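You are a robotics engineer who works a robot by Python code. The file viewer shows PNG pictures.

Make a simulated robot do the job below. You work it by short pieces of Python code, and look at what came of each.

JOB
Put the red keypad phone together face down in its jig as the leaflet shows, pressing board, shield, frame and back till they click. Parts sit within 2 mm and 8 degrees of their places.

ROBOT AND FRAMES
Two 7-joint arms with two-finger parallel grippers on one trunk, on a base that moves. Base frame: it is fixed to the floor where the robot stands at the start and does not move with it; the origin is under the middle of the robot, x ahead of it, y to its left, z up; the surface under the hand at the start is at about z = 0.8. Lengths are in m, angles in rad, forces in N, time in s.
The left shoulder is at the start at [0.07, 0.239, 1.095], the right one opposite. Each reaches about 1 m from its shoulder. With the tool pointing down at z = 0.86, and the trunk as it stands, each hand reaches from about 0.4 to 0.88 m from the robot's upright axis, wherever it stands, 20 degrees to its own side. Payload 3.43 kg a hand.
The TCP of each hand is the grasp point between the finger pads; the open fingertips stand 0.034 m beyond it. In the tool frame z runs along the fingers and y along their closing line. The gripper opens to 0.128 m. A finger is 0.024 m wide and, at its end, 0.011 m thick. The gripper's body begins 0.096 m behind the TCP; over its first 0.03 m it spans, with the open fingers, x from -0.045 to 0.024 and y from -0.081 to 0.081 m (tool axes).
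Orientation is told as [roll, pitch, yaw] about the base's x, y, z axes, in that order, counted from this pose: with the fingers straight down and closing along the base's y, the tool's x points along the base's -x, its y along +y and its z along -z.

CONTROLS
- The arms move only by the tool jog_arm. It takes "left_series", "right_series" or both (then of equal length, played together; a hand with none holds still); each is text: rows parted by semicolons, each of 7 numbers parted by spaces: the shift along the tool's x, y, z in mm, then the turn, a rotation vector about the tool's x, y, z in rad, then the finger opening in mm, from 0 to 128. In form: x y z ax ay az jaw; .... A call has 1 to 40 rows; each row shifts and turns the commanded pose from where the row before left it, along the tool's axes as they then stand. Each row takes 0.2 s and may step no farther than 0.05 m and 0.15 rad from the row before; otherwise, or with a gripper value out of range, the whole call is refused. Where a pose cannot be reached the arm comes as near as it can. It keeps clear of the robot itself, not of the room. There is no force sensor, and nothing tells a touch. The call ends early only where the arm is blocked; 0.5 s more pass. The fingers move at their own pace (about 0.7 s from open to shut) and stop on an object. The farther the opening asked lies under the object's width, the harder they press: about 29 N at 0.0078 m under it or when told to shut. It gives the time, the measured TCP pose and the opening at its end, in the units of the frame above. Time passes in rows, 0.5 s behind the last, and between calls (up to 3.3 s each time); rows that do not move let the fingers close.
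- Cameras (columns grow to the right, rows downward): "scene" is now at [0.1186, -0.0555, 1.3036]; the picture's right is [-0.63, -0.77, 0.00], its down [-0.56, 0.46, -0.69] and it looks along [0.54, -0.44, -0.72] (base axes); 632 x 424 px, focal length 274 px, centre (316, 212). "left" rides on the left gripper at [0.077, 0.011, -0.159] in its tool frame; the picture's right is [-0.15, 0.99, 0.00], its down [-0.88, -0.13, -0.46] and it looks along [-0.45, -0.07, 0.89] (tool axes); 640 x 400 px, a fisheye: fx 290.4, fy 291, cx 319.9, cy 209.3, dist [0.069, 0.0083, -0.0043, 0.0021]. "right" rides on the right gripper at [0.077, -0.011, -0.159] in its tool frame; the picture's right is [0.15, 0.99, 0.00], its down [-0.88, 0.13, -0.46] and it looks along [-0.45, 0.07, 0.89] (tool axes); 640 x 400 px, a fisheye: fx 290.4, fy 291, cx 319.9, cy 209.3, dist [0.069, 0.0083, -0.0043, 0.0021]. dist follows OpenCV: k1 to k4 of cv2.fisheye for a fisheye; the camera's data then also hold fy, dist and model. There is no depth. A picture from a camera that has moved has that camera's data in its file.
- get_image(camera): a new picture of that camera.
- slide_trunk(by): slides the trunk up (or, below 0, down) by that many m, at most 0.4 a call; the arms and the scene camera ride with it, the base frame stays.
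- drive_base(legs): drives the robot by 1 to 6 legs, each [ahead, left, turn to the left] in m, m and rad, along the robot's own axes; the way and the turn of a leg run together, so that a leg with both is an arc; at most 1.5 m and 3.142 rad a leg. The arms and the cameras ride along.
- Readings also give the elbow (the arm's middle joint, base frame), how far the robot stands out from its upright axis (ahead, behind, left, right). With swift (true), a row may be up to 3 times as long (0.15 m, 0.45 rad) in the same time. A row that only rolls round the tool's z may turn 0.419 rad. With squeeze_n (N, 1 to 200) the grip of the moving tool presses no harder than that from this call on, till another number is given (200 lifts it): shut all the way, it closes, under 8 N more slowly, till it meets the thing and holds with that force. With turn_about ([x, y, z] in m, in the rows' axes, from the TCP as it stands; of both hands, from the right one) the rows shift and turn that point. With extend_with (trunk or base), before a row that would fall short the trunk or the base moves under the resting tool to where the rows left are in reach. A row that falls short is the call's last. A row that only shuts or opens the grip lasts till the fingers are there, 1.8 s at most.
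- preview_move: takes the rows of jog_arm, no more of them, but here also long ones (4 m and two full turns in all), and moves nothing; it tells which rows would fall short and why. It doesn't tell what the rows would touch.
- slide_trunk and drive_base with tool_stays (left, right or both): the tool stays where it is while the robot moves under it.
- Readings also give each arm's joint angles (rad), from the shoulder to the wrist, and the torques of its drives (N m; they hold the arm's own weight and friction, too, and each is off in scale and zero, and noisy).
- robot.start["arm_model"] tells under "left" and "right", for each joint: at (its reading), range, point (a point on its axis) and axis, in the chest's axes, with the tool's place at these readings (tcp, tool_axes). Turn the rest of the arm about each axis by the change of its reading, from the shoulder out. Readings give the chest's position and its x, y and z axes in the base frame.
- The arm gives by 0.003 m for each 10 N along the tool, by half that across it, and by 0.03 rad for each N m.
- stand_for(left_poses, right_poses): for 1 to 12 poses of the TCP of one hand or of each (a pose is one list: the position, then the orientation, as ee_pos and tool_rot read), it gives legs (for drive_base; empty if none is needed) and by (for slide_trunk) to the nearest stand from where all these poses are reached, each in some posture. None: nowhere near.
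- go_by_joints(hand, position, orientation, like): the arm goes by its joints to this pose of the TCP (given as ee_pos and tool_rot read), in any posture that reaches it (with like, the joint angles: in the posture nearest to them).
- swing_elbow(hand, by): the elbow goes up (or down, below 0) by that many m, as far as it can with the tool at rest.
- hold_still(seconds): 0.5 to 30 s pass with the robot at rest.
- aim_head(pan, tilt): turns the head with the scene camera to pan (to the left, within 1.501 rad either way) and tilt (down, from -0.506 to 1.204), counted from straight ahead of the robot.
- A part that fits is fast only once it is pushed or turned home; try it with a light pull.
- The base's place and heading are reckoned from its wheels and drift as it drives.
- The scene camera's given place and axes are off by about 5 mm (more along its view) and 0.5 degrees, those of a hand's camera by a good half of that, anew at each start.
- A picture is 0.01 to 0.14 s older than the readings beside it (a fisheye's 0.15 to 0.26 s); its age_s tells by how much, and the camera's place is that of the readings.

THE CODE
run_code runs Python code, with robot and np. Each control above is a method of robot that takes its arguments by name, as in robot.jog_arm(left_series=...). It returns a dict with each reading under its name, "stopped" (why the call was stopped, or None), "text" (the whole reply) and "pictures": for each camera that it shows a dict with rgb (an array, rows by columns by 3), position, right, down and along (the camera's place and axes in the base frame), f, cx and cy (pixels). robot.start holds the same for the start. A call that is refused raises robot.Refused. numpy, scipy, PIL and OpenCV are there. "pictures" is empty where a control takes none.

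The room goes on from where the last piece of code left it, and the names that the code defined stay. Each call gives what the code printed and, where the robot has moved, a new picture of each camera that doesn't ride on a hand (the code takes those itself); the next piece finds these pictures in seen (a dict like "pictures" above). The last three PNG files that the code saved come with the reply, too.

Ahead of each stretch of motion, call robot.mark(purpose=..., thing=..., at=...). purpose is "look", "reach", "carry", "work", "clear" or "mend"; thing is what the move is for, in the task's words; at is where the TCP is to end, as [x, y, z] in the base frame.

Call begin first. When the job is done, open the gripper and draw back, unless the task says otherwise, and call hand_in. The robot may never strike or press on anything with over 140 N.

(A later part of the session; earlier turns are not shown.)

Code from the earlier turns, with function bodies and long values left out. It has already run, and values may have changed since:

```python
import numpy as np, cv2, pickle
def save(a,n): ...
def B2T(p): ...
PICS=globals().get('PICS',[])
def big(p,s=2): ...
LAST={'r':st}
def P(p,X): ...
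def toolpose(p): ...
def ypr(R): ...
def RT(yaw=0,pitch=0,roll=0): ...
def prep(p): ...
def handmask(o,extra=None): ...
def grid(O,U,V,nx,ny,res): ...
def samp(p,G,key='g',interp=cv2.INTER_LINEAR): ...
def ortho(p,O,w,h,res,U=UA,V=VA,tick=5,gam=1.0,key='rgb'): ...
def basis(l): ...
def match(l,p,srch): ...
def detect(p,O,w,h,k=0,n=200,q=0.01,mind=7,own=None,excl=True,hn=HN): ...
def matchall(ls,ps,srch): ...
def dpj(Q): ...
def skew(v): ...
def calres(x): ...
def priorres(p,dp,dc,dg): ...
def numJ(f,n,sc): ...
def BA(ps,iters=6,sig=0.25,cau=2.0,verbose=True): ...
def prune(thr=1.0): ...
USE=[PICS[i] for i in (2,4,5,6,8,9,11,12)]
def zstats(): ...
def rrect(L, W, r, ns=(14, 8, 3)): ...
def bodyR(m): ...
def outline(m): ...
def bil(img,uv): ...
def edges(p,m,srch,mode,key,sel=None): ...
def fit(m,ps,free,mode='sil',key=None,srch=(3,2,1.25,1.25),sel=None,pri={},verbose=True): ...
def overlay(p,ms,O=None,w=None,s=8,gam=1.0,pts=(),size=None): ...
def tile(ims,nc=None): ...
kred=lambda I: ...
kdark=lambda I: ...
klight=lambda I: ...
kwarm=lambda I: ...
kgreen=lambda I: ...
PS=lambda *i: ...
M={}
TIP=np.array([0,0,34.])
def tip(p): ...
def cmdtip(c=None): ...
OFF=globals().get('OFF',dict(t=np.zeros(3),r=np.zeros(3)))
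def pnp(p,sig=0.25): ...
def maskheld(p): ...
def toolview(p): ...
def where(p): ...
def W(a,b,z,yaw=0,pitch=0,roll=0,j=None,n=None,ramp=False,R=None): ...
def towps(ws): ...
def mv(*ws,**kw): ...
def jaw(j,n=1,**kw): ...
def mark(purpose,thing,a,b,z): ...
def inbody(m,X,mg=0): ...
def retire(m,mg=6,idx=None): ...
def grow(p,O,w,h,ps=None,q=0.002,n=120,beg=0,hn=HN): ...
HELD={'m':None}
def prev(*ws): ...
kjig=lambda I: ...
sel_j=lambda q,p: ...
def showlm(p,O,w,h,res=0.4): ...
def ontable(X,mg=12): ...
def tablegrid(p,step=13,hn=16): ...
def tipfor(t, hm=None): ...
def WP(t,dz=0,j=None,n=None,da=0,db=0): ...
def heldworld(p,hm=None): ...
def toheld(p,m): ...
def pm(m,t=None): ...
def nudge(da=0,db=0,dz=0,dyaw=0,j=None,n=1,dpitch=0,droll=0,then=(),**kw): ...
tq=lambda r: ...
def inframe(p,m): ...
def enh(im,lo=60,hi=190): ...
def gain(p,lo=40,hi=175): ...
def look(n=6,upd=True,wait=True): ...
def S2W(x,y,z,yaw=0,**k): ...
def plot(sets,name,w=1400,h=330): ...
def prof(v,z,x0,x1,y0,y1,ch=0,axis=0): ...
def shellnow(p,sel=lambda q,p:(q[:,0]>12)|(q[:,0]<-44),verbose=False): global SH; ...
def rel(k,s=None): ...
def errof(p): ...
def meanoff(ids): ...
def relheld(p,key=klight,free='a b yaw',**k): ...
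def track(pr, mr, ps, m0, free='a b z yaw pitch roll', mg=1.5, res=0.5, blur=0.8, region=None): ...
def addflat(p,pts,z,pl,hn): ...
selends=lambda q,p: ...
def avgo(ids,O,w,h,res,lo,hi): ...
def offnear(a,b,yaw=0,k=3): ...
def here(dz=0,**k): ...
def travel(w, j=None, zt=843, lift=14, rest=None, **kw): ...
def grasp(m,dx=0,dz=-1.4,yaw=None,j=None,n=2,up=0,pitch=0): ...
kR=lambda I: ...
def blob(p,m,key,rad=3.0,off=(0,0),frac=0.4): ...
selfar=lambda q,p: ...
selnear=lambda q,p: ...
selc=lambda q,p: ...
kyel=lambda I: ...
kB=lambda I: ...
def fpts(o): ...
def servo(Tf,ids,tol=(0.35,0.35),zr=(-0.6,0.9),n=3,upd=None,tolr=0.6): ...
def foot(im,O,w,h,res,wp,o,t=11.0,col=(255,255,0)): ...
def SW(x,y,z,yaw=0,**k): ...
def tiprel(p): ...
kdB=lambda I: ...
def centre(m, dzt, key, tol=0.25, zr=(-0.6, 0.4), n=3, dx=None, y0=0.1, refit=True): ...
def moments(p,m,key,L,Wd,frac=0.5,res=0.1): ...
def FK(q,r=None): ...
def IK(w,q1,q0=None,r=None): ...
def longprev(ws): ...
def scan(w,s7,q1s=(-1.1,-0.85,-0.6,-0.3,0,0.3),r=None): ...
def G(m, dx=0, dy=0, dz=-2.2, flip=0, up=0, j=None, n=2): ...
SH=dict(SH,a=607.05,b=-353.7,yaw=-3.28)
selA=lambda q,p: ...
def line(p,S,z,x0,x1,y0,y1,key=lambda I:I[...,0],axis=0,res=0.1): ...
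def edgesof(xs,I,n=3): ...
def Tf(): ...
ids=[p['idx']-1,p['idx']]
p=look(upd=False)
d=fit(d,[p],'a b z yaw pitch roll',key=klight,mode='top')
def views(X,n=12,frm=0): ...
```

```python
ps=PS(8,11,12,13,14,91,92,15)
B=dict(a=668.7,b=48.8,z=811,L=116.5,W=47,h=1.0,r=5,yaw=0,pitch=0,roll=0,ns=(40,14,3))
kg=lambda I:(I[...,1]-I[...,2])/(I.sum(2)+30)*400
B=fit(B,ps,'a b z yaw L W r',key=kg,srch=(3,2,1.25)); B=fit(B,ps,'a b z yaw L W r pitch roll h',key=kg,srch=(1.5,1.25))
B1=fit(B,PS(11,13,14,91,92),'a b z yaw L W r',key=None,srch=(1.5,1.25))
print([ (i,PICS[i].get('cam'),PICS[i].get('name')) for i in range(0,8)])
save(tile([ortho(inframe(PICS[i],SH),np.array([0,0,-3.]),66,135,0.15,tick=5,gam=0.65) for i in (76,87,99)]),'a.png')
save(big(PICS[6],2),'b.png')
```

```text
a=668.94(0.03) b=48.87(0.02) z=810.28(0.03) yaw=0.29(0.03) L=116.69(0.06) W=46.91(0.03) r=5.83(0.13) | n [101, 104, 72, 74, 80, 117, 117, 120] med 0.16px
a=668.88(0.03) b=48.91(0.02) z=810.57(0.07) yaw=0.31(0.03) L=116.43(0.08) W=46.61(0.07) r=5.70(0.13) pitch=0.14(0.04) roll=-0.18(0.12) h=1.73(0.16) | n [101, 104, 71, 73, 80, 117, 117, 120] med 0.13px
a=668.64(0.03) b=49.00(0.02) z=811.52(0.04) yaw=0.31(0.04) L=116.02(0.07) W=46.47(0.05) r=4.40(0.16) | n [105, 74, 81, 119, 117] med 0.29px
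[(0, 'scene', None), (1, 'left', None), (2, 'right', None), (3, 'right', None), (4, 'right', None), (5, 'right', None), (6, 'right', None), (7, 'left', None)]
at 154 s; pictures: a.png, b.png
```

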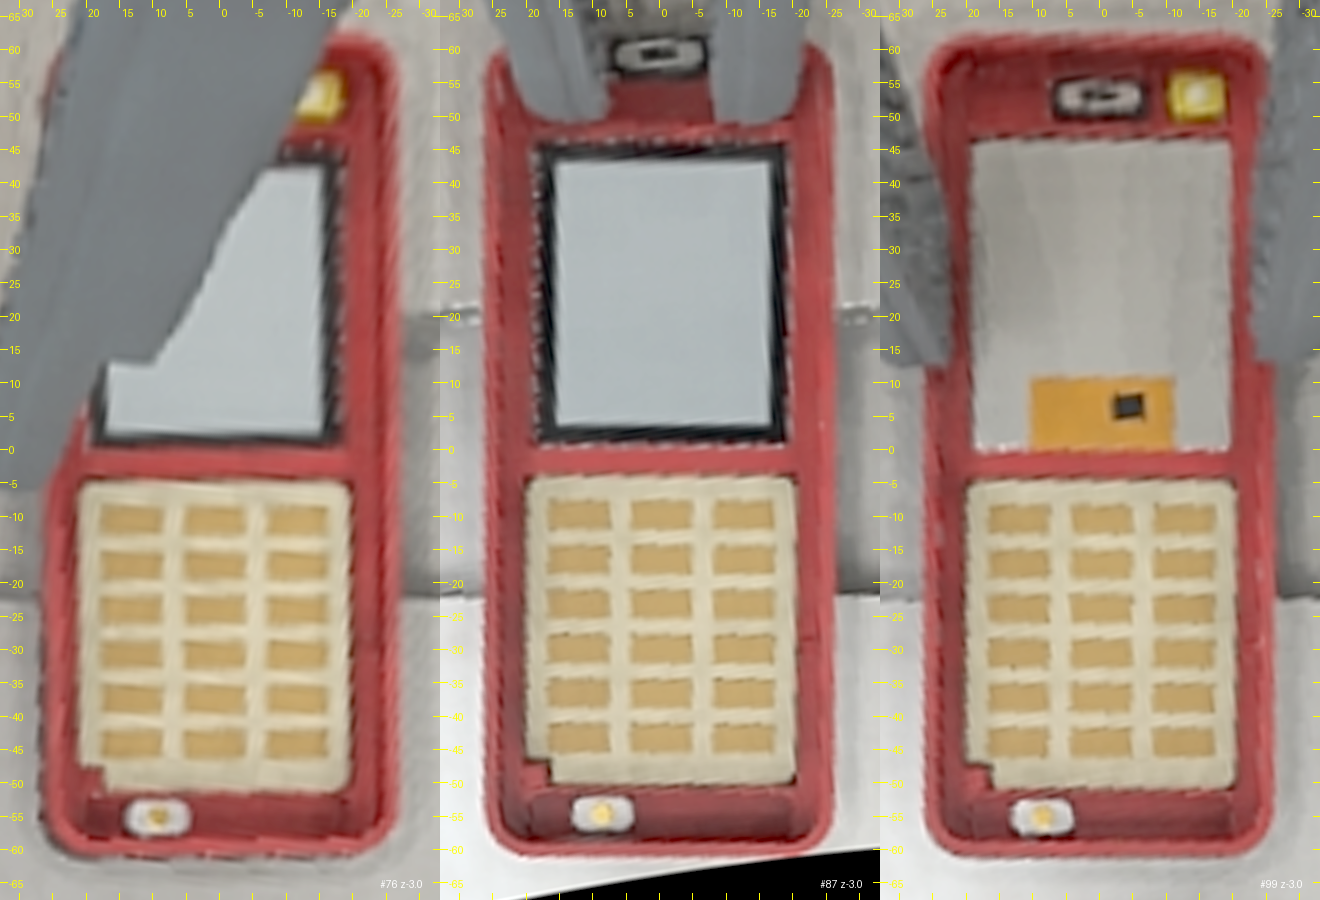

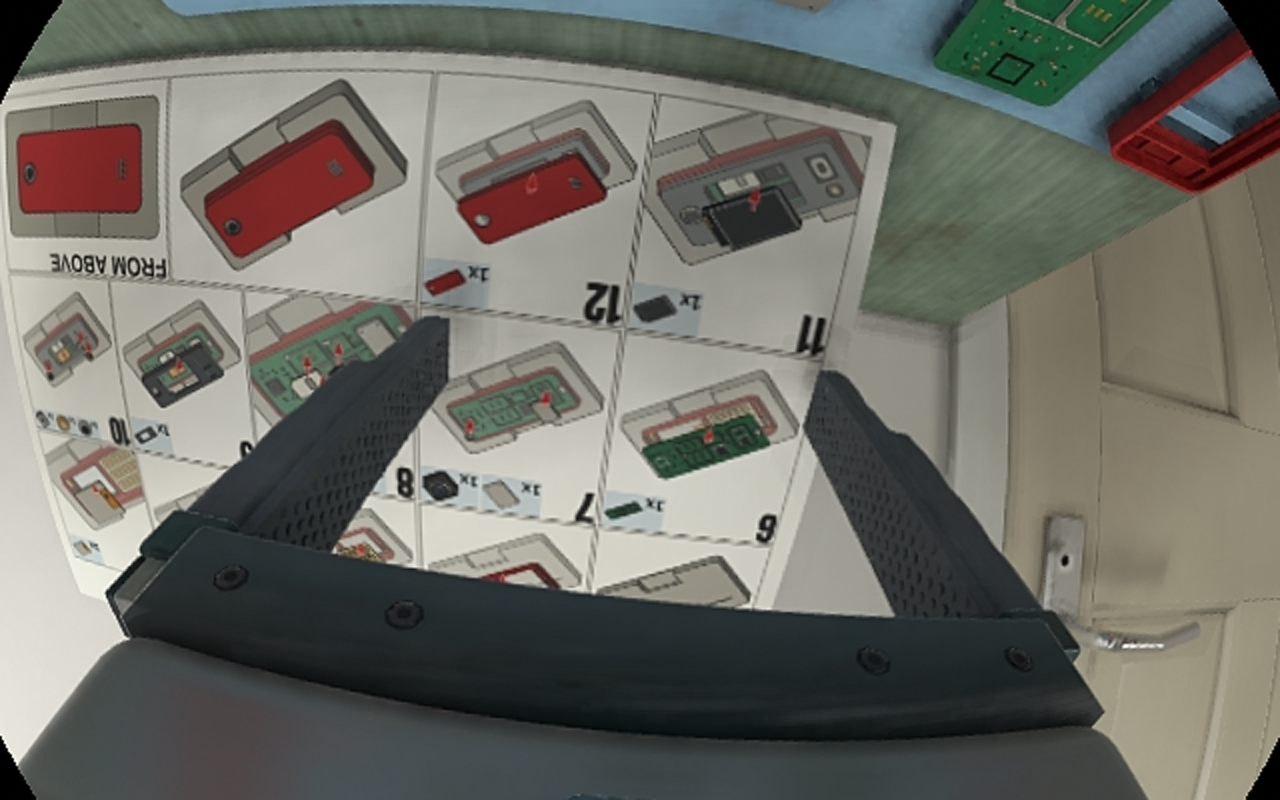

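```python
B=dict(B,a=668.85,b=48.92,z=810.7,L=116.5,W=46.7,h=1.0,r=5.7,yaw=0.3,pitch=0,roll=0); M['board']=B
w=G(B,0,0,-1.7,0,up=10,j=54)
mark('reach','board',*G(B,0,0,-1.7)['t'])
print([(i,errof(PICS[i])[0].round(1),(errof(PICS[i])[1]*1000).round(1)) for i in (12,13,14,91,92)])
h0=here(); OFF['t']=np.array([0.3,0.5,0.6])
r=travel(w,j=54,zt=843,lift=14)
p=look(upd=False)
B2=fit(B,[p],'a b yaw',key=kg)
save(tile([big(p,1),overlay(p,[B],w=70,size=700)]),'a.png')
save(ortho(inframe(p,SH),np.array([0,0,-5.3]),70,135,0.16,tick=5,gam=0.8),'b.png')
```

```text
[(12, array([-0.4, -0.6, -2.3]), array([-3.7,  6.8, -3. ])), (13, array([-0.9, -1.5, -0.8]), array([-4.6,  7.8, -3.3])), (14, array([-0.2, -0.8, -1.4]), array([-5.7,  1.1, -3.4])), (91, array([ 1.3,  1.6, -0.5]), array([-4.1,  7.9,  0.2])), (92, array([ 0.6,  1. , -0.1]), array([0.9, 4. , 3.9]))]
t=157.3 rows=14 err=[-0.6  0.4  3.4] open=54.5 q=[-0.871, 1.904, 0.675, 1.838, 1.719, -1.302, 0.97]
n=160 med=0.21 #100 tip [668.15  48.59 819.69] ypr [ 0.13  0.03 -0.06] sd [0.03 0.03 0.09] | vs cmd [-0.4   0.17  1.29] [-2.7  4.3 -1.7] | vs reading [ 0.4  0.2 -1.4] open 54.5
a=668.73(0.05) b=48.82(0.03) yaw=0.24(0.05) | n [119] med 0.10px
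at 158 s; pictures: scene, a.png, b.png
```

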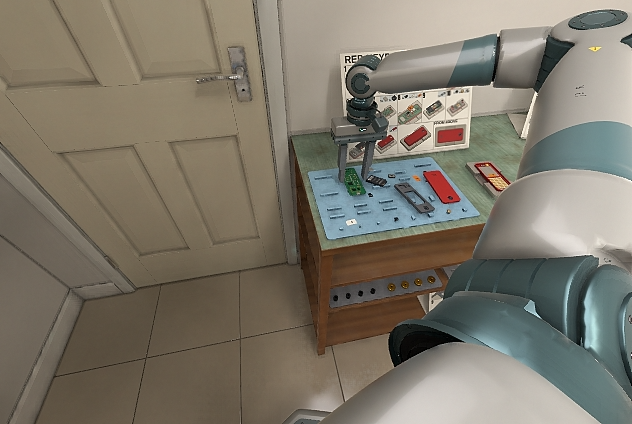

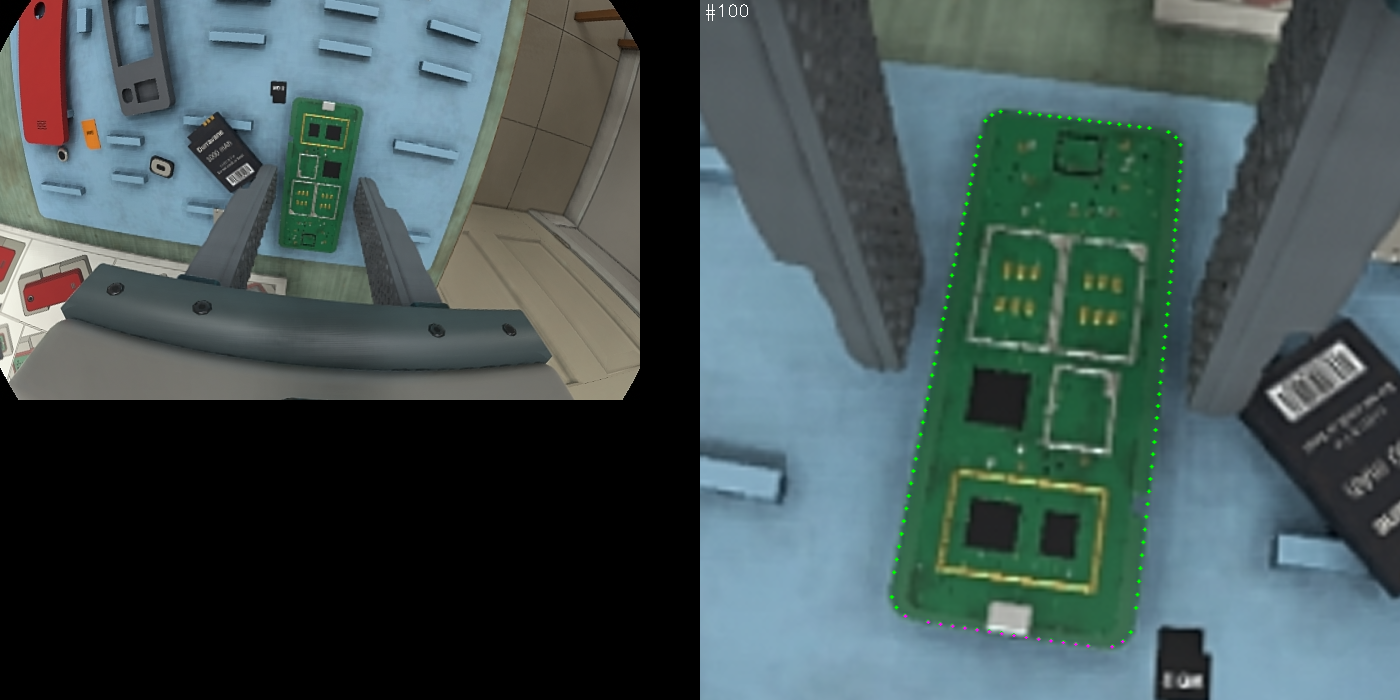

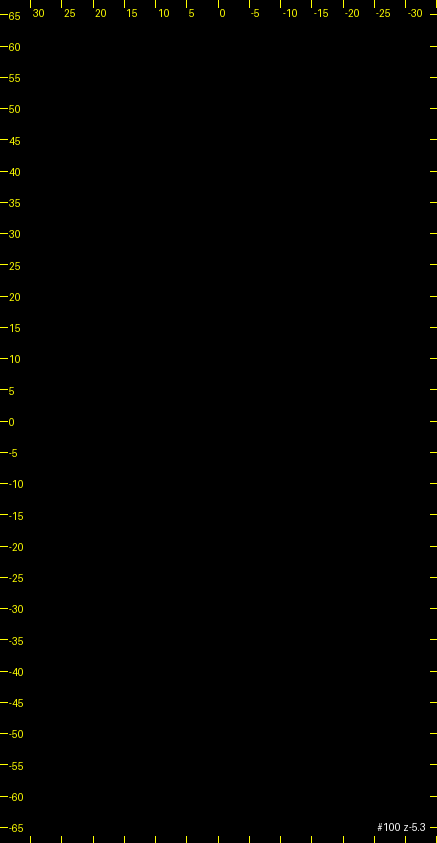

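```python
print(views([658,-20,812]))
ps=PS(8,13,14,76,85,91,100,15)
Bt=dict(a=657,b=-19,z=812,L=50,W=34,h=5,r=1,yaw=42,pitch=8,roll=0)
Bt=fit(Bt,ps,'a b z yaw',key=kdark,srch=(6,4,3)); Bt=fit(Bt,ps,'a b z yaw pitch roll L W',key=kdark,srch=(4,3,2)); Bt=fit(Bt,ps,'a b z yaw pitch roll L W h',key=kdark,srch=(2,1.25))
top=outline(Bt)[0]; print(top[top[:,1].argmax()])
save(tile([overlay(q,[Bt],w=40,size=400,gam=0.7) for q in ps],4),'a.png')
```

```text
[(213, 100, (-66, 60, 193)), (237, 14, (-65, 137, 182)), (241, 92, (154, -89, 163)), (260, 11, (-85, 77, 234)), (261, 12, (-62, 134, 216)), (272, 8, (-119, -5, 244)), (284, 78, (-198, -100, 177)), (290, 48, (-172, 135, 191)), (297, 15, (-112, -157, 226)), (365, 76, (-123, -271, 211)), (401, 22, (-129, -334, 181)), (401, 52, (-105, -336, 192))]
a=657.09(0.06) b=-18.54(0.06) z=812.13(0.08) yaw=42.11(0.19) | n [56, 50, 50, 49, 54, 26, 35, 55] med 0.76px
a=656.72(0.04) b=-19.61(0.03) z=812.26(0.04) yaw=42.85(0.10) pitch=6.15(0.12) roll=5.61(0.17) L=52.56(0.08) W=33.79(0.06) | n [55, 46, 47, 51, 55, 28, 38, 55] med 0.13px
a=656.74(0.04) b=-19.63(0.04) z=812.35(0.08) yaw=42.88(0.10) pitch=6.24(0.14) roll=5.79(0.18) L=52.51(0.09) W=33.70(0.10) h=5.22(0.15) | n [53, 49, 47, 52, 53, 27, 37, 55] med 0.12px
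[664.57596477  10.12626404 811.1885876 ]
at 158 s; pictures: a.png
```

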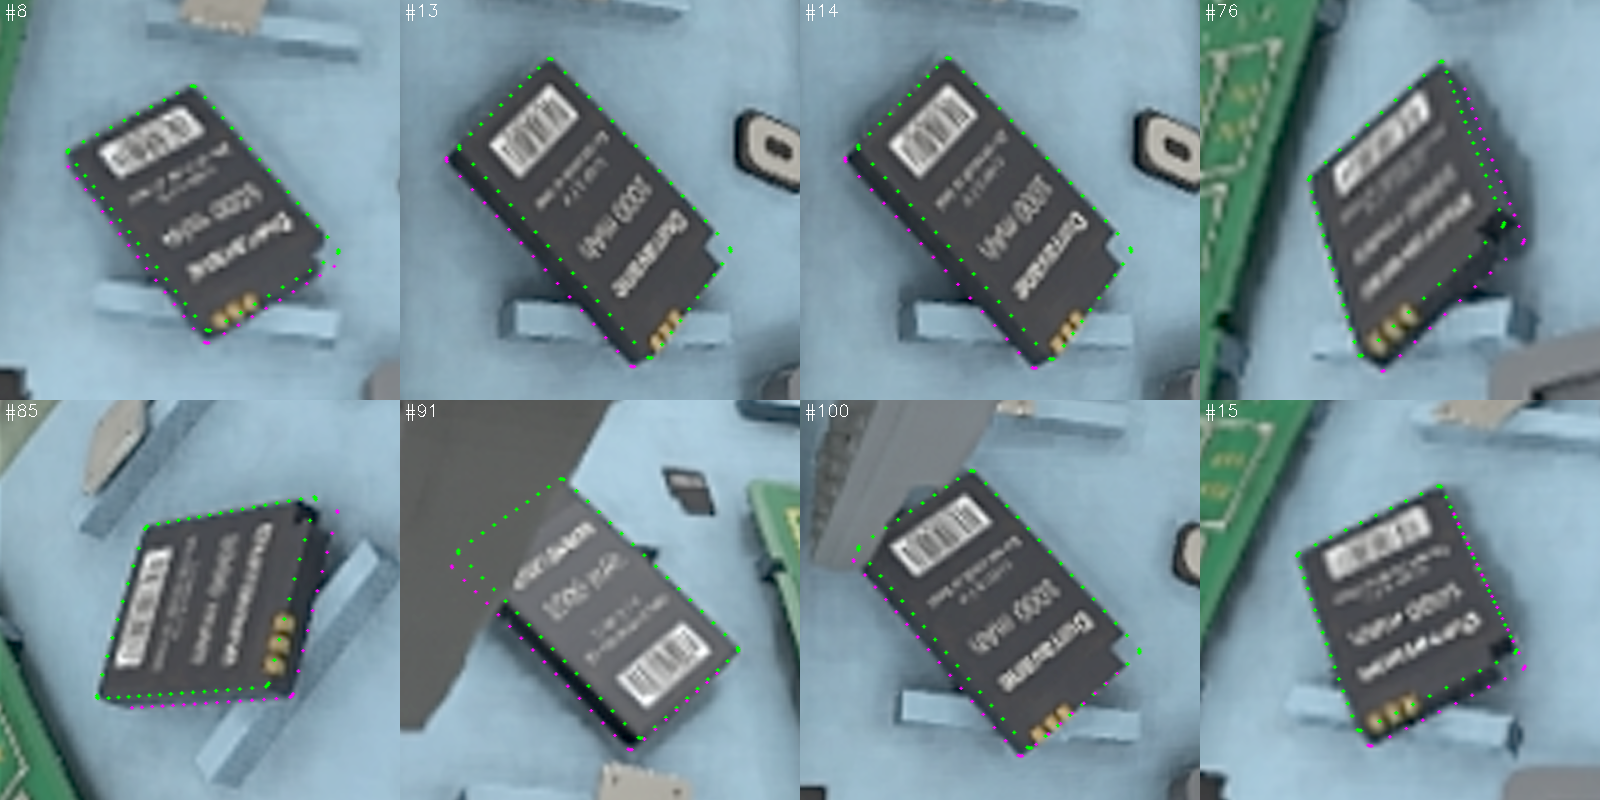

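```python
M['batt']=Bt
B=dict(B,a=668.8,b=48.85,yaw=0.26)
OFF['t'],OFF['r']=errof(p); OFF['t']=OFF['t']+[0.1,0,-0.1]
mv(G(B,0,0.1,-1.7,up=5,n=1,j=50.8),G(B,0,0.1,-1.7,n=1,j=50.8)); p=look(upd=False)
h=fit(toheld(p,B),[toolview(p)],'a b yaw',key=kg); pm(h)
```

```text
t=158.6 rows=2 err=[-0.5  0.3  1.6] open=51.7 q=[-0.894, 1.911, 0.668, 1.829, 1.716, -1.274, 0.967]
n=155 med=0.20 #101 tip [669.74  49.12 809.4 ] ypr [ 0.13  0.08 -0.02] sd [0.03 0.02 0.09] | vs cmd [0.64 0.34 1.59] [-3.1  5.7 -4. ] | vs reading [ 0.3  0.1 -0.5] open 51.7
a=-1.01(0.05) b=-0.33(0.03) yaw=0.13(0.05) | n [118] med 0.12px
a=-1.01 b=-0.33 z=1.30 yaw=0.13 pitch=-0.08 roll=0.02
at 159 s; pictures: scene
```

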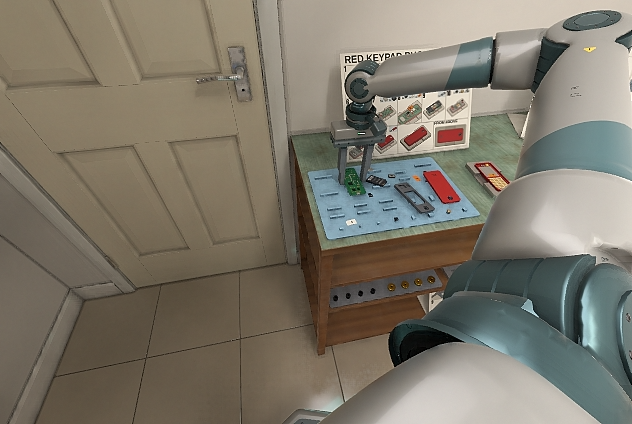

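```python
nudge(-0.3,-0.2,-0.8,rest=2); r=jaw(0,squeeze_n=10)
p=look(upd=False)
h=fit(toheld(p,B),[toolview(p)],'a b yaw',key=kg); pm(h)
h3=fit(h,[toolview(p)],'a b z yaw pitch roll',key=kg)
save(tile([overlay(toolview(p),[h],w=66,size=700)]),'a.png')
```

```text
t=159.7 rows=3 err=[-0.8  0.7  2.5] open=51.7 q=[-0.894, 1.908, 0.667, 1.833, 1.712, -1.272, 0.969]
t=160.5 open=46.8 stopped=None
n=149 med=0.29 #102 tip [669.2   48.59 808.36] ypr [0.17 0.22 0.01] sd [0.04 0.03 0.1 ] | vs cmd [0.4  0.01 1.36] [-2.6  8.1 -3.4] | vs reading [-0.3 -0.3 -1.3] open 46.4
a=-0.36(0.05) b=0.06(0.03) yaw=-0.01(0.05) | n [119] med 0.15px
a=-0.36 b=0.06 z=2.34 yaw=-0.01 pitch=-0.22 roll=-0.01 
a=-0.47(0.06) b=0.07(0.04) z=2.82(0.20) yaw=-0.01(0.05) pitch=-0.04(0.19) roll=-0.58(0.48) | n [119] med 0.14px
at 161 s; pictures: scene, a.png
```

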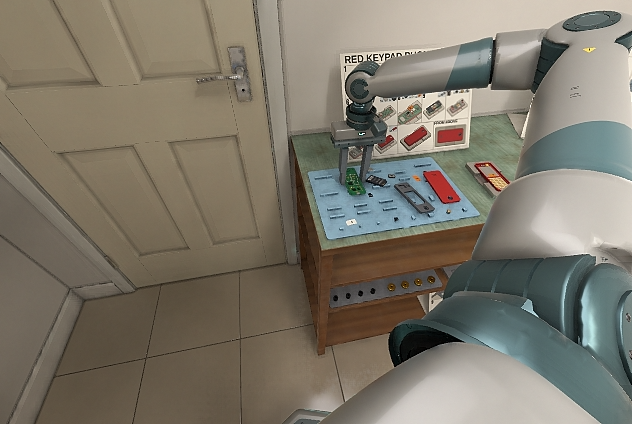

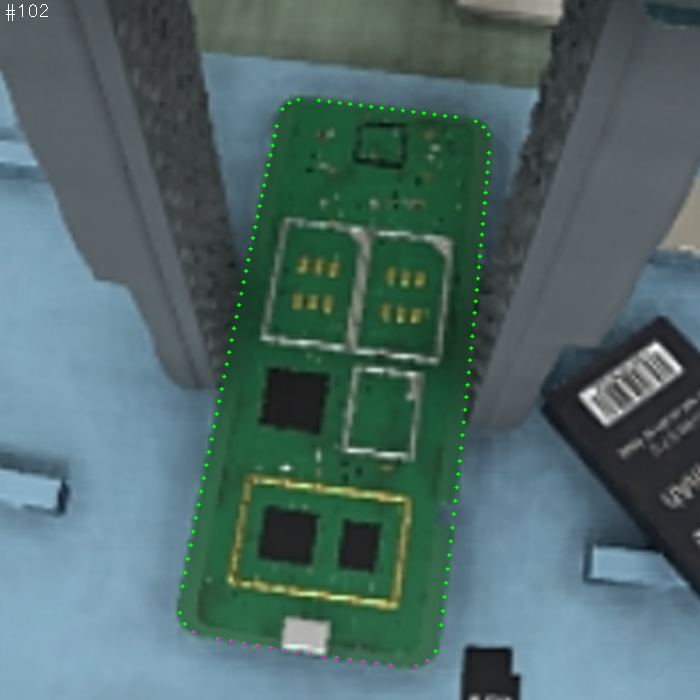

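```python
HELD['m']=dict(h,pitch=-0.15,roll=0); retire(B,mg=2)
def Tf(): return tipfor(S2W(0,0,0.75+HELD['m']['z'],0))
x,R=Tf(); print(x,ypr(R))
mark('carry','board',*x)
h0=here(); t0=h0['t']
mv(W(*(t0+[0,0,15]),R=h0['R'],n=1),W(665,22,843,0,n=1),W(622,-235,843,-2.2,n=6))
p=look(upd=False)
hh=fit(HELD['m'],[toolview(p)],'a b yaw pitch',key=kg)
s2=fit(SH,[p],'a b yaw',key=kred)
save(tile([ortho(inframe(q,SH),np.array([0,0,-5.3]),66,135,0.14,tick=5,gam=0.8) for q in (PICS[99],p)]),'a.png')
```

```text
[ 607.20162943 -353.56690385  819.03055939] [-3.27887588e+00  1.49999996e-01  3.26673002e-05]
t=163.3 rows=8 err=[-1.7  4.3  1.6] open=46.4 q=[-0.644, 1.295, 0.995, 1.648, 1.368, -1.909, 0.36]
n=299 med=0.13 #103 tip [ 621.91 -233.15  842.75] ypr [-1.9   0.07  0.02] sd [0.02 0.03 0.03] | vs cmd [-0.39  2.01  0.94] [-2.3  5.5  3.5] | vs reading [ 0.7 -1.2 -0.7] open 46.4
a=-0.35(0.06) b=0.10(0.03) yaw=-0.15(0.06) pitch=-0.21(0.14) | n [115] med 0.25px
a=606.87(0.05) b=-354.32(0.11) yaw=-3.07(0.15) | n [132] med 0.73px
at 164 s; pictures: scene, a.png
```

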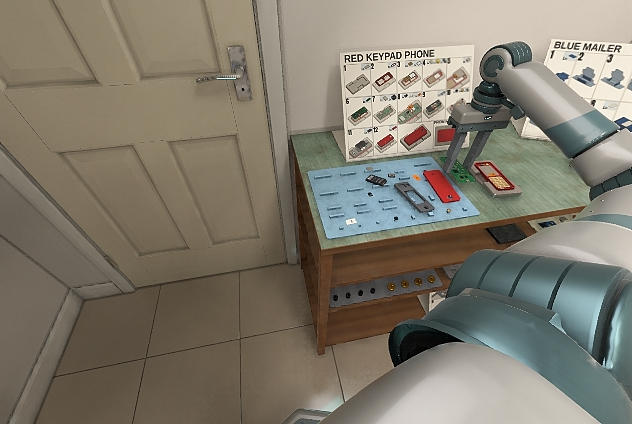

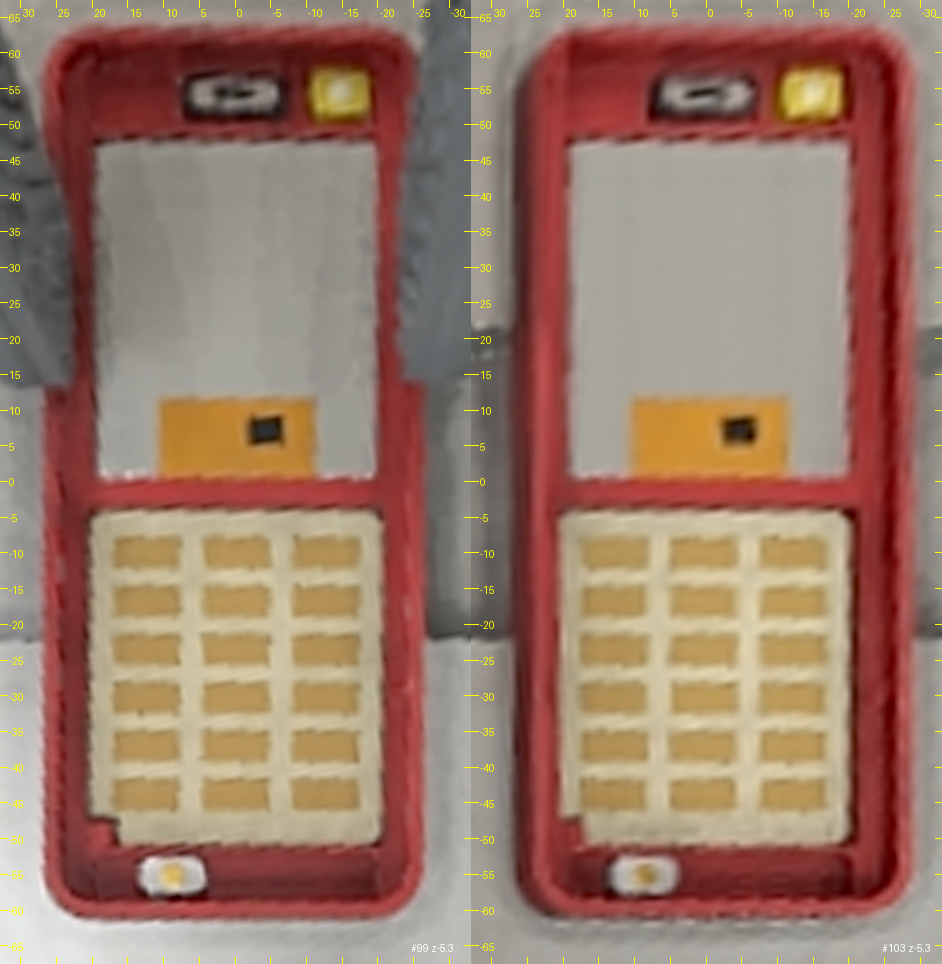

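```python
HELD['m']=dict(HELD['m'],yaw=-0.08,b=0.08)
e=[errof(PICS[i]) for i in (94,95,96,98,99)]; OFF['t']=np.mean([q[0] for q in e],0); OFF['r']=np.mean([q[1] for q in e],0); print(OFF)
x,R=Tf()
mv(W(x[0]+3,x[1]+22,841,R=R,n=3),W(*(x+[0,0,3.5]),R=R,n=2))
p=look(upd=False); shellnow(p,sel=selA,verbose=True); tiprel(p)
hh=fit(HELD['m'],[toolview(p)],'a b yaw',key=kg); rel(heldworld(p,hh))
save(tile([overlay(p,[heldworld(p,hh),SH],O=tip(p)[0],w=72,size=900)]),'a.png')
```

```text
{'t': array([0.05913217, 0.41417572, 0.6833405 ]), 'r': array([-0.00169824,  0.00417425,  0.00142103])}
t=165.4 rows=5 err=[2.4 0.5 4.1] open=46.4 q=[-0.752, 1.244, 1.154, 1.374, 1.253, -1.874, 0.031]
n=310 med=0.07 #104 tip [ 608.34 -354.    823.73] ypr [-3.42 -0.07 -0.01] sd [0.02 0.02 0.02] | vs cmd [1.2  0.   1.88] [-2.1  0.4 -2.3] | vs reading [-1.  -0.  -1.8] open 46.4
a=606.91(0.05) b=-353.34(0.19) yaw=-3.09(0.26) | n [22] med 0.04px
tip in shell frame [ 1.46 -0.59  5.45]
a=-0.97(0.11) b=0.22(0.04) yaw=-0.71(0.08) | n [110] med 0.57px
in shell frame [ 0.49 -0.36  7.78] yaw -1.04 pitch -0.22 roll -0.01
at 166 s; pictures: scene, a.png
```

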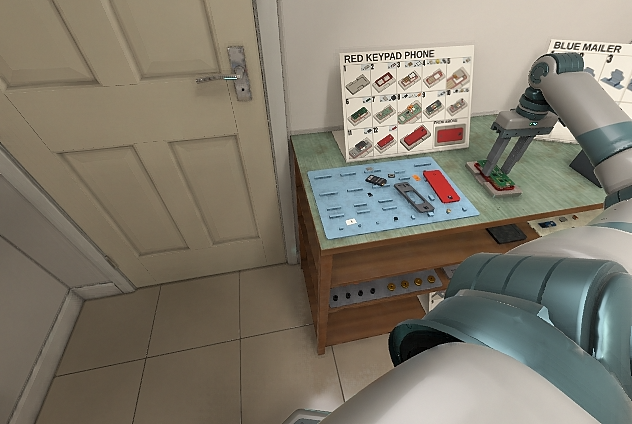

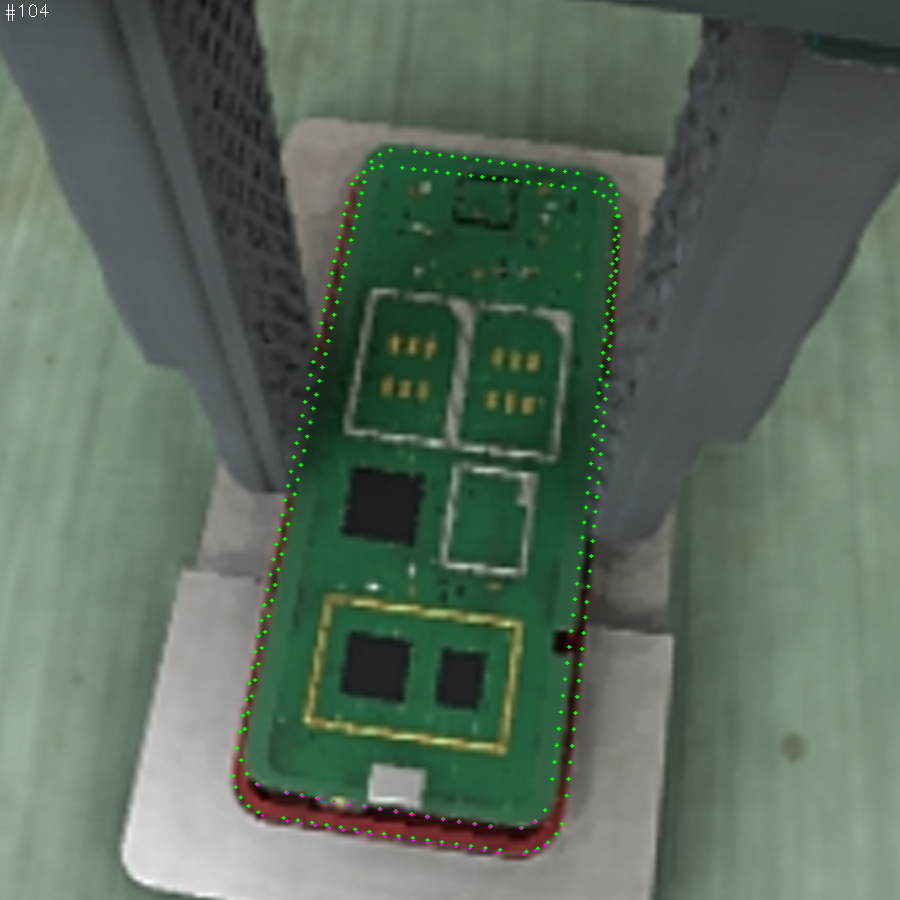

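```python
SH=dict(SH,a=606.87,b=-353.49,yaw=-3.29)
ht=track(toolview(PICS[102]),dict(h),[toolview(p)],dict(h),free='a b yaw pitch',mg=2.5)
HELD['m']=dict(ht)
rel(heldworld(p))
e=errof(p); OFF['t']=e[0]*0.6+0.4*OFF['t']; OFF['r']=e[1]
x,R=Tf(); print(x,ypr(R)); 
mv(W(*x,R=R)); p=look(upd=False); tiprel(p); rel(heldworld(p)); ids=[104,105]
```

```text
track rms 0.26 a=-0.25 b=0.05 z=2.34 yaw=-0.04 pitch=-0.19 roll=-0.01 
in shell frame [ 1.24 -0.37  7.78] yaw -0.17 pitch -0.25 roll -0.02
[ 607.11299771 -353.55116732  819.03067236] [-3.24996686  0.18539718  0.00623652]
t=166.7 rows=1 err=[ 0.5 -0.6  3. ] open=46.4 q=[-0.754, 1.244, 1.143, 1.37, 1.255, -1.871, 0.024]
n=306 med=0.08 #105 tip [ 606.67 -353.91  819.16] ypr [-3.04  0.46  0.04] sd [0.02 0.02 0.02] | vs cmd [ 0.3  -0.19  1.53] [-1.3  5.1  1.3] | vs reading [-0.   0.  -1.3] open 46.4
tip in shell frame [-0.17 -0.43  0.88]
in shell frame [-0.41 -0.39  3.22] yaw 0.21 pitch 0.27 roll 0.04
at 167 s; pictures: scene
```

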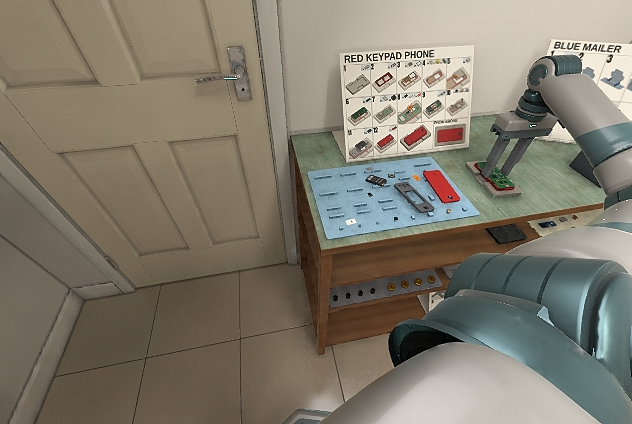

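```python
nudge(0.3,0.45,-0.05); p=look(upd=False); tiprel(p); rel(heldworld(p)); ids.append(p['idx'])
save(tile([ortho(inframe(p,SH),np.array([0,0,0.]),66,135,0.14,tick=5,gam=0.8),ortho(inframe(p,SH),np.array([0,0,3.2]),66,135,0.14,tick=5,gam=0.8)]),'a.png')
```

```text
t=167.7 rows=1 err=[-0.2  0.2  2. ] open=46.4 q=[-0.754, 1.243, 1.141, 1.372, 1.257, -1.869, 0.026]
n=299 med=0.08 #106 tip [ 607.1  -353.17  818.66] ypr [-3.04  0.46  0.04] sd [0.02 0.02 0.02] | vs cmd [0.43 0.1  1.08] [-1.3  5.1  1.4] | vs reading [ 0.2  0.3 -1.8] open 46.4
tip in shell frame [0.21 0.33 0.37]
in shell frame [-0.02  0.38  2.71] yaw 0.21 pitch 0.27 roll 0.03
at 168 s; pictures: scene, a.png
```

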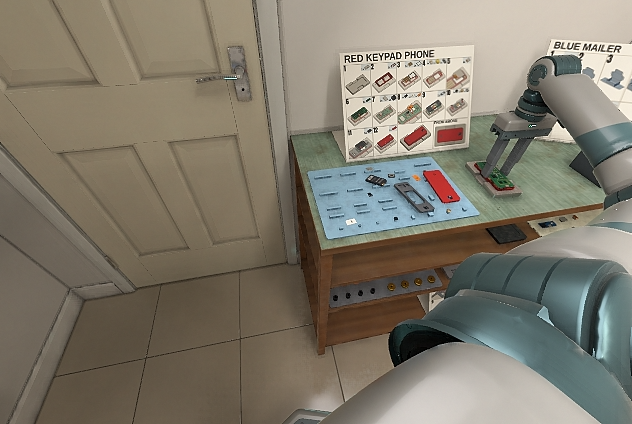

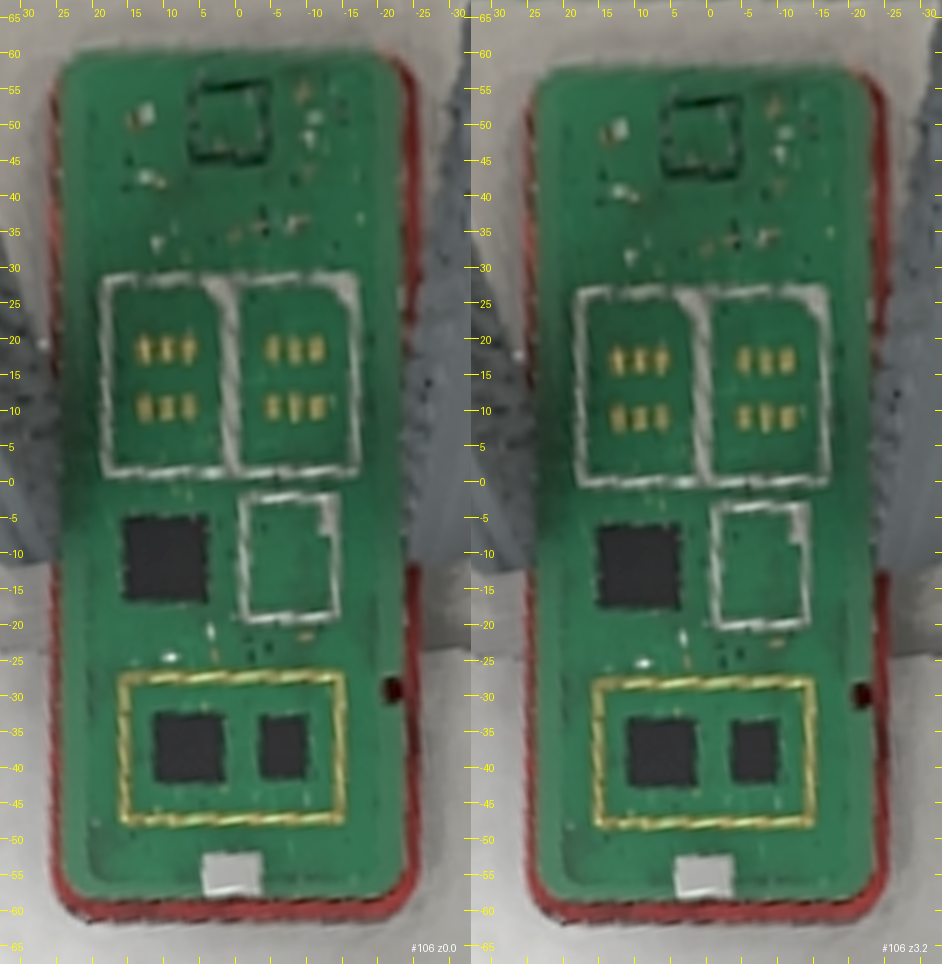

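```python
mark('clear','board',607.1,-353.2,818.7)
jaw(51); hm=HELD['m']; HELD['m']=None
p=look(upd=False); shellnow(p,sel=selA,verbose=True)
b=track(toolview(PICS[106]),hm,[p],S2W(0,0,-2.5,0,L=116.5,W=46.7,h=1,r=5.7),mg=4); rel(b)
save(tile([ortho(inframe(p,SH),np.array([0,0,-2.5]),66,135,0.14,tick=5,gam=0.8)]),'a.png')
```

```text
t=168.7 open=50.4 stopped=None
n=302 med=0.08 #107 tip [ 607.5  -353.56  819.51] ypr [-3.04  0.53  0.07] sd [0.02 0.02 0.02] | vs cmd [ 0.83 -0.29  1.94] [-0.8  6.4  1.4] | vs reading [ 0.7 -0.7 -0.6] open 50.4
a=606.90(0.04) b=-353.48(0.03) yaw=-3.24(0.05) | n [101] med 0.08px
track rms 0.32 a=607.01 b=-353.43 z=815.88 yaw=-3.12 pitch=-0.14 roll=-0.01 
in shell frame [ 0.1   0.06 -2.4 ] yaw 0.12 pitch -0.14 roll -0.01
at 169 s; pictures: scene, a.png
```

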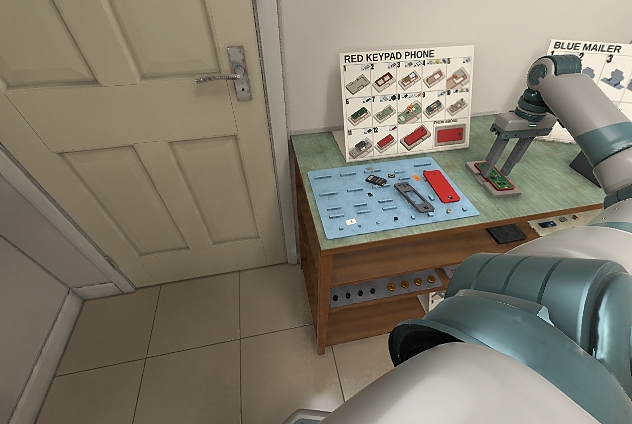

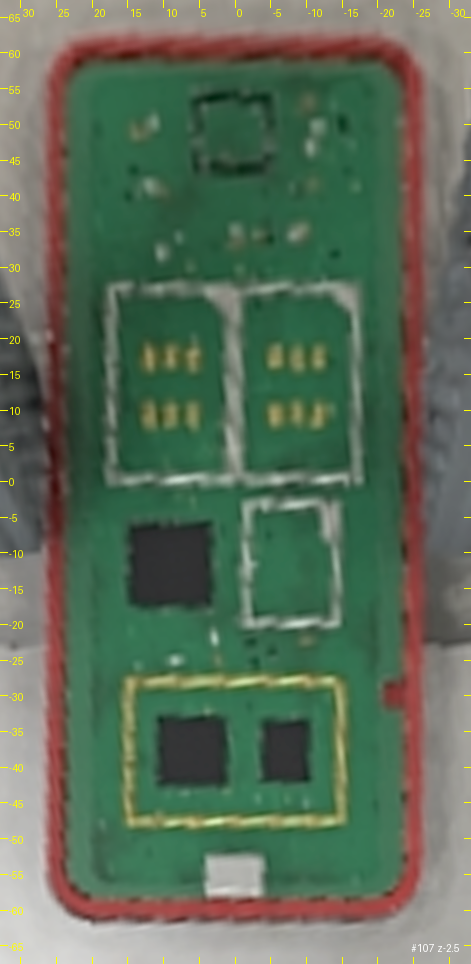

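```python
BREF=(p,dict(b)); b0=dict(b)
OFF['t']=np.mean([errof(PICS[i])[0] for i in (105,106,107)],0); OFF['r']=errof(p)[1]
mark('work','board',607,-353.5,816.5)
tq0=np.array(LAST['r']['right_joint torques'])
c=S2W(0,0,0); 
mv(W(c['a'],c['b'],819.6,-3.2,j=10,n=2),W(c['a'],c['b'],816.5,-3.2,n=1),W(c['a'],c['b'],812.3,-3.2,n=3))
p=look(upd=False); tiprel(p); print((np.array(LAST['r']['right_joint torques'])-tq0).round(1))
s2=fit(SH,[p],'a b yaw z',key=kred)
save(tile([ortho(inframe(p,SH),np.array([0,0,-2.5]),66,135,0.14,tick=5,gam=0.8),ortho(inframe(PICS[107],SH),np.array([0,0,-2.5]),66,135,0.14,tick=5,gam=0.8)]),'a.png')
```

```text
t=171.1 rows=6 err=[0.8 1.2 8. ] open=32.0 q=[-0.749, 1.237, 1.134, 1.381, 1.25, -1.859, 0.031]
n=240 med=0.22 #108 tip [ 607.68 -347.73  817.54] ypr [-3.06 -0.26  1.01] sd [0.02 0.03 0.03] | vs cmd [1.3  5.63 6.75] [16.5  0.9  4. ] | vs reading [ 0.   1.9 -1.5] open 30.7
tip in shell frame [ 0.45  5.79 -0.75]
[-2.3 -5.6 -5.9 -1.9 -0.1  0.6  0. ]
a=607.07(0.05) b=-353.50(0.09) yaw=-3.13(0.13) z=818.25(0.12) | n [71] med 0.06px
at 174 s; pictures: scene, a.png
```

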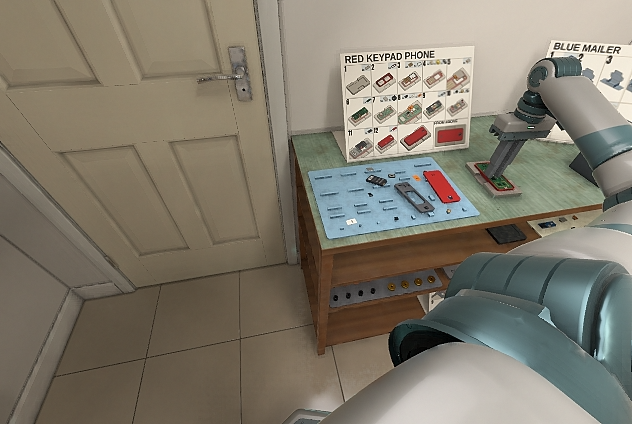

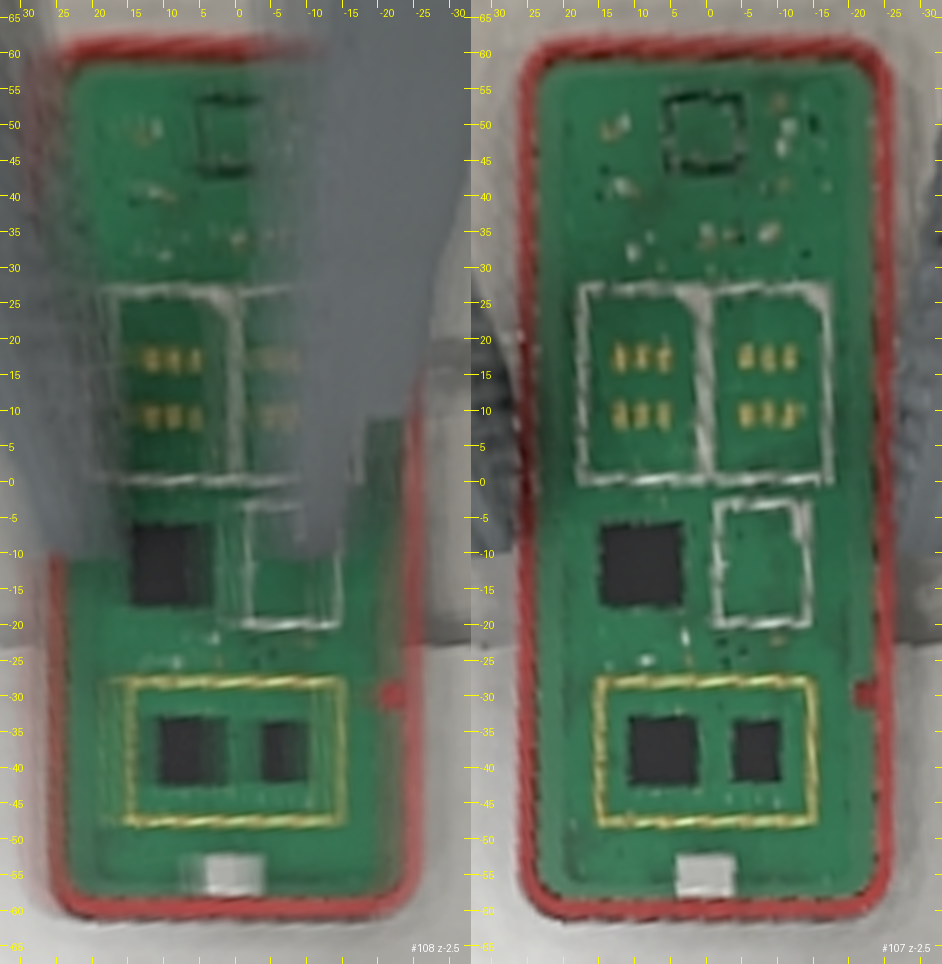

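```python
PICS[108]['contact']=True; USE.remove(PICS[108]) if False else USE.pop()
p=look(upd=False); p['contact']=True; tiprel(p); print((np.array(LAST['r']['right_joint torques'])-tq0).round(1))
s2=fit(SH,[p],'a b yaw z',key=kred)
save(tile([ortho(inframe(p,SH),np.array([0,0,-2.5]),76,135,0.14,tick=5,gam=0.8)]),'a.png')
```

```text
n=306 med=0.09 #109 tip [ 607.6  -348.97  817.2 ] ypr [-3.09 -0.21  0.87] sd [0.02 0.02 0.02] | vs cmd [1.22 4.39 6.42] [14.2  1.8  3.5] | vs reading [-0.6  1.5 -0.9] open 8.3
tip in shell frame [ 0.44  4.55 -1.08]
[-2.7 -6.2 -3.9 -2.7 -1.7  0.   0.1]
a=607.03(0.05) b=-353.55(0.08) yaw=-3.25(0.13) z=818.48(0.21) | n [63] med 0.07px
at 175 s; pictures: scene, a.png
```

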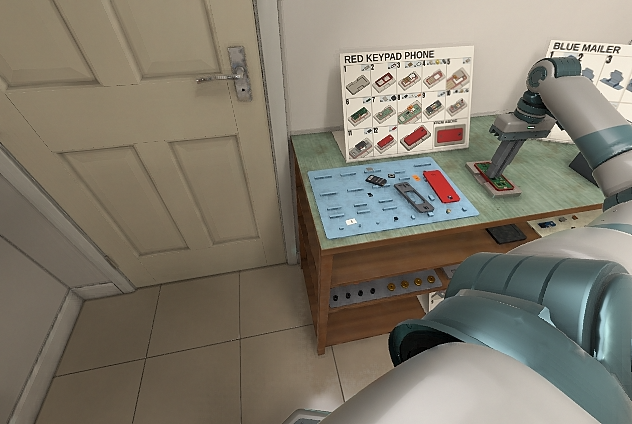

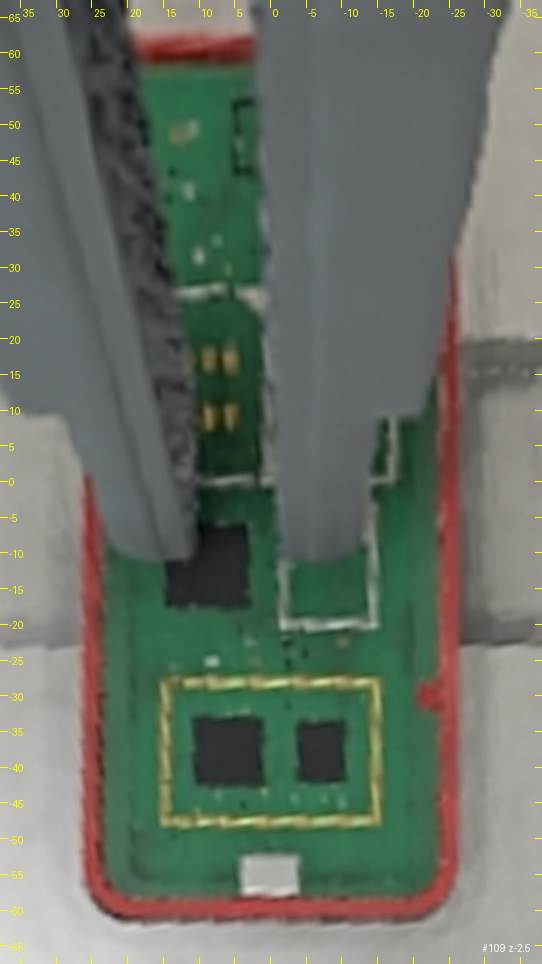

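```python
src='''
def trackm(pr,mr,ps,m0,free='a b z yaw pitch roll',mg=1.5,res=0.4,blur=0.8,region=None,pri={},verbose=True):
    xs=np.arange(-mr['L']/2+mg,mr['L']/2-mg,res); ys=np.arange(-mr['W']/2+mg,mr['W']/2-mg,res)
    Gd=np.stack(np.broadcast_arrays(xs[:,None],ys[None,:],0.),-1)
    pos=lambda m:Gd@bodyR(m).T+[m['a'],m['b'],m['z']]
    ms=[]
    for p in ps:
        k=(samp(p,pos(m0),'mask',cv2.INTER_NEAREST)>0)&(samp(pr,pos(mr),'mask',cv2.INTER_NEAREST)>0)
        k=cv2.erode(k.astype(np.uint8),np.ones((9,9),np.uint8))>0
        if region is not None: k&=region(Gd[...,0],Gd[...,1])
        ms.append(k.astype(np.float32))
    def im(p,m,b,k):
        I=samp(p,pos(m),interp=cv2.INTER_CUBIC); I=cv2.GaussianBlur(I,(0,0),b)-cv2.GaussianBlur(I*k,(0,0),10)/(cv2.GaussianBlur(k,(0,0),10)+1e-4); I=I[k>0]; return I/I.std()
    free=free.split(); x0=np.array([m0.get(k,0) for k in free]); x=np.zeros(len(free)); Pw=np.diag([0.5 if k not in pri else 3/pri[k]**2 for k in free])
    for b in (2.0,blur):
        Ts=[im(pr,mr,b,k) for k in ms]; f=lambda x:np.concatenate([im(p,dict(m0,**dict(zip(free,x0+x))),b,k)-T for p,k,T in zip(ps,ms,Ts)])
        for it in range(8):
            r=f(x); Jm=np.array([(f(x+np.eye(len(x))[i]*.15)-f(x-np.eye(len(x))[i]*.15))/.3 for i in range(len(x))]).T
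            w=1/(1+(r/0.6)**2); x=x-np.linalg.solve(Jm.T@(Jm*w[:,None])+Pw,Jm.T@(r*w)+Pw@x)
    m=dict(m0,**dict(zip(free,x0+x)))
    if verbose: print('track rms',round(f(x).std(),2),'n',len(r),end=' '); pm(m)
    return m
def force(r=None,r0=None):
    # force on the tip (table frame, N) from the change of the drives' torques
    r=r or LAST['r']; q=np.array(r['right_joint angles']); t0,R_,_=FK(q,r); f=lambda q:(lambda t,R,_:t+R@TIP/1000)(*FK(q,r))
    Jm=np.array([(f(q+np.eye(7)[i]*1e-4)-f(q))/1e-4 for i in range(7)]); d=np.array(r['right_joint torques'])-np.array(r0['right_joint torques'])
    return B2T(-np.linalg.lstsq(Jm[:6],d[:6],rcond=None)[0]).round(1)
'''
open('lib13.py','w').write(src); exec(src)
b=trackm(*BREF,[p],b0,mg=3); rel(b); b=trackm(*BREF,[p],b0,free='a b z yaw',mg=3); rel(b)
print(force(None,PICS[107]['rd']))
```

```text
track rms 0.24 n 10356 a=607.06 b=-353.69 z=814.59 yaw=-3.46 pitch=0.90 roll=-1.04 
in shell frame [ 0.16 -0.2  -3.69] yaw -0.23 pitch 0.9 roll -1.04
track rms 0.24 n 10356 a=607.16 b=-353.61 z=814.76 yaw=-3.33 pitch=-0.14 roll=-0.01 
in shell frame [ 0.26 -0.12 -3.52] yaw -0.1 pitch -0.14 roll -0.01
[-0.7  5.6 12.6]
at 175 s; pictures: none, as the robot has not moved
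```

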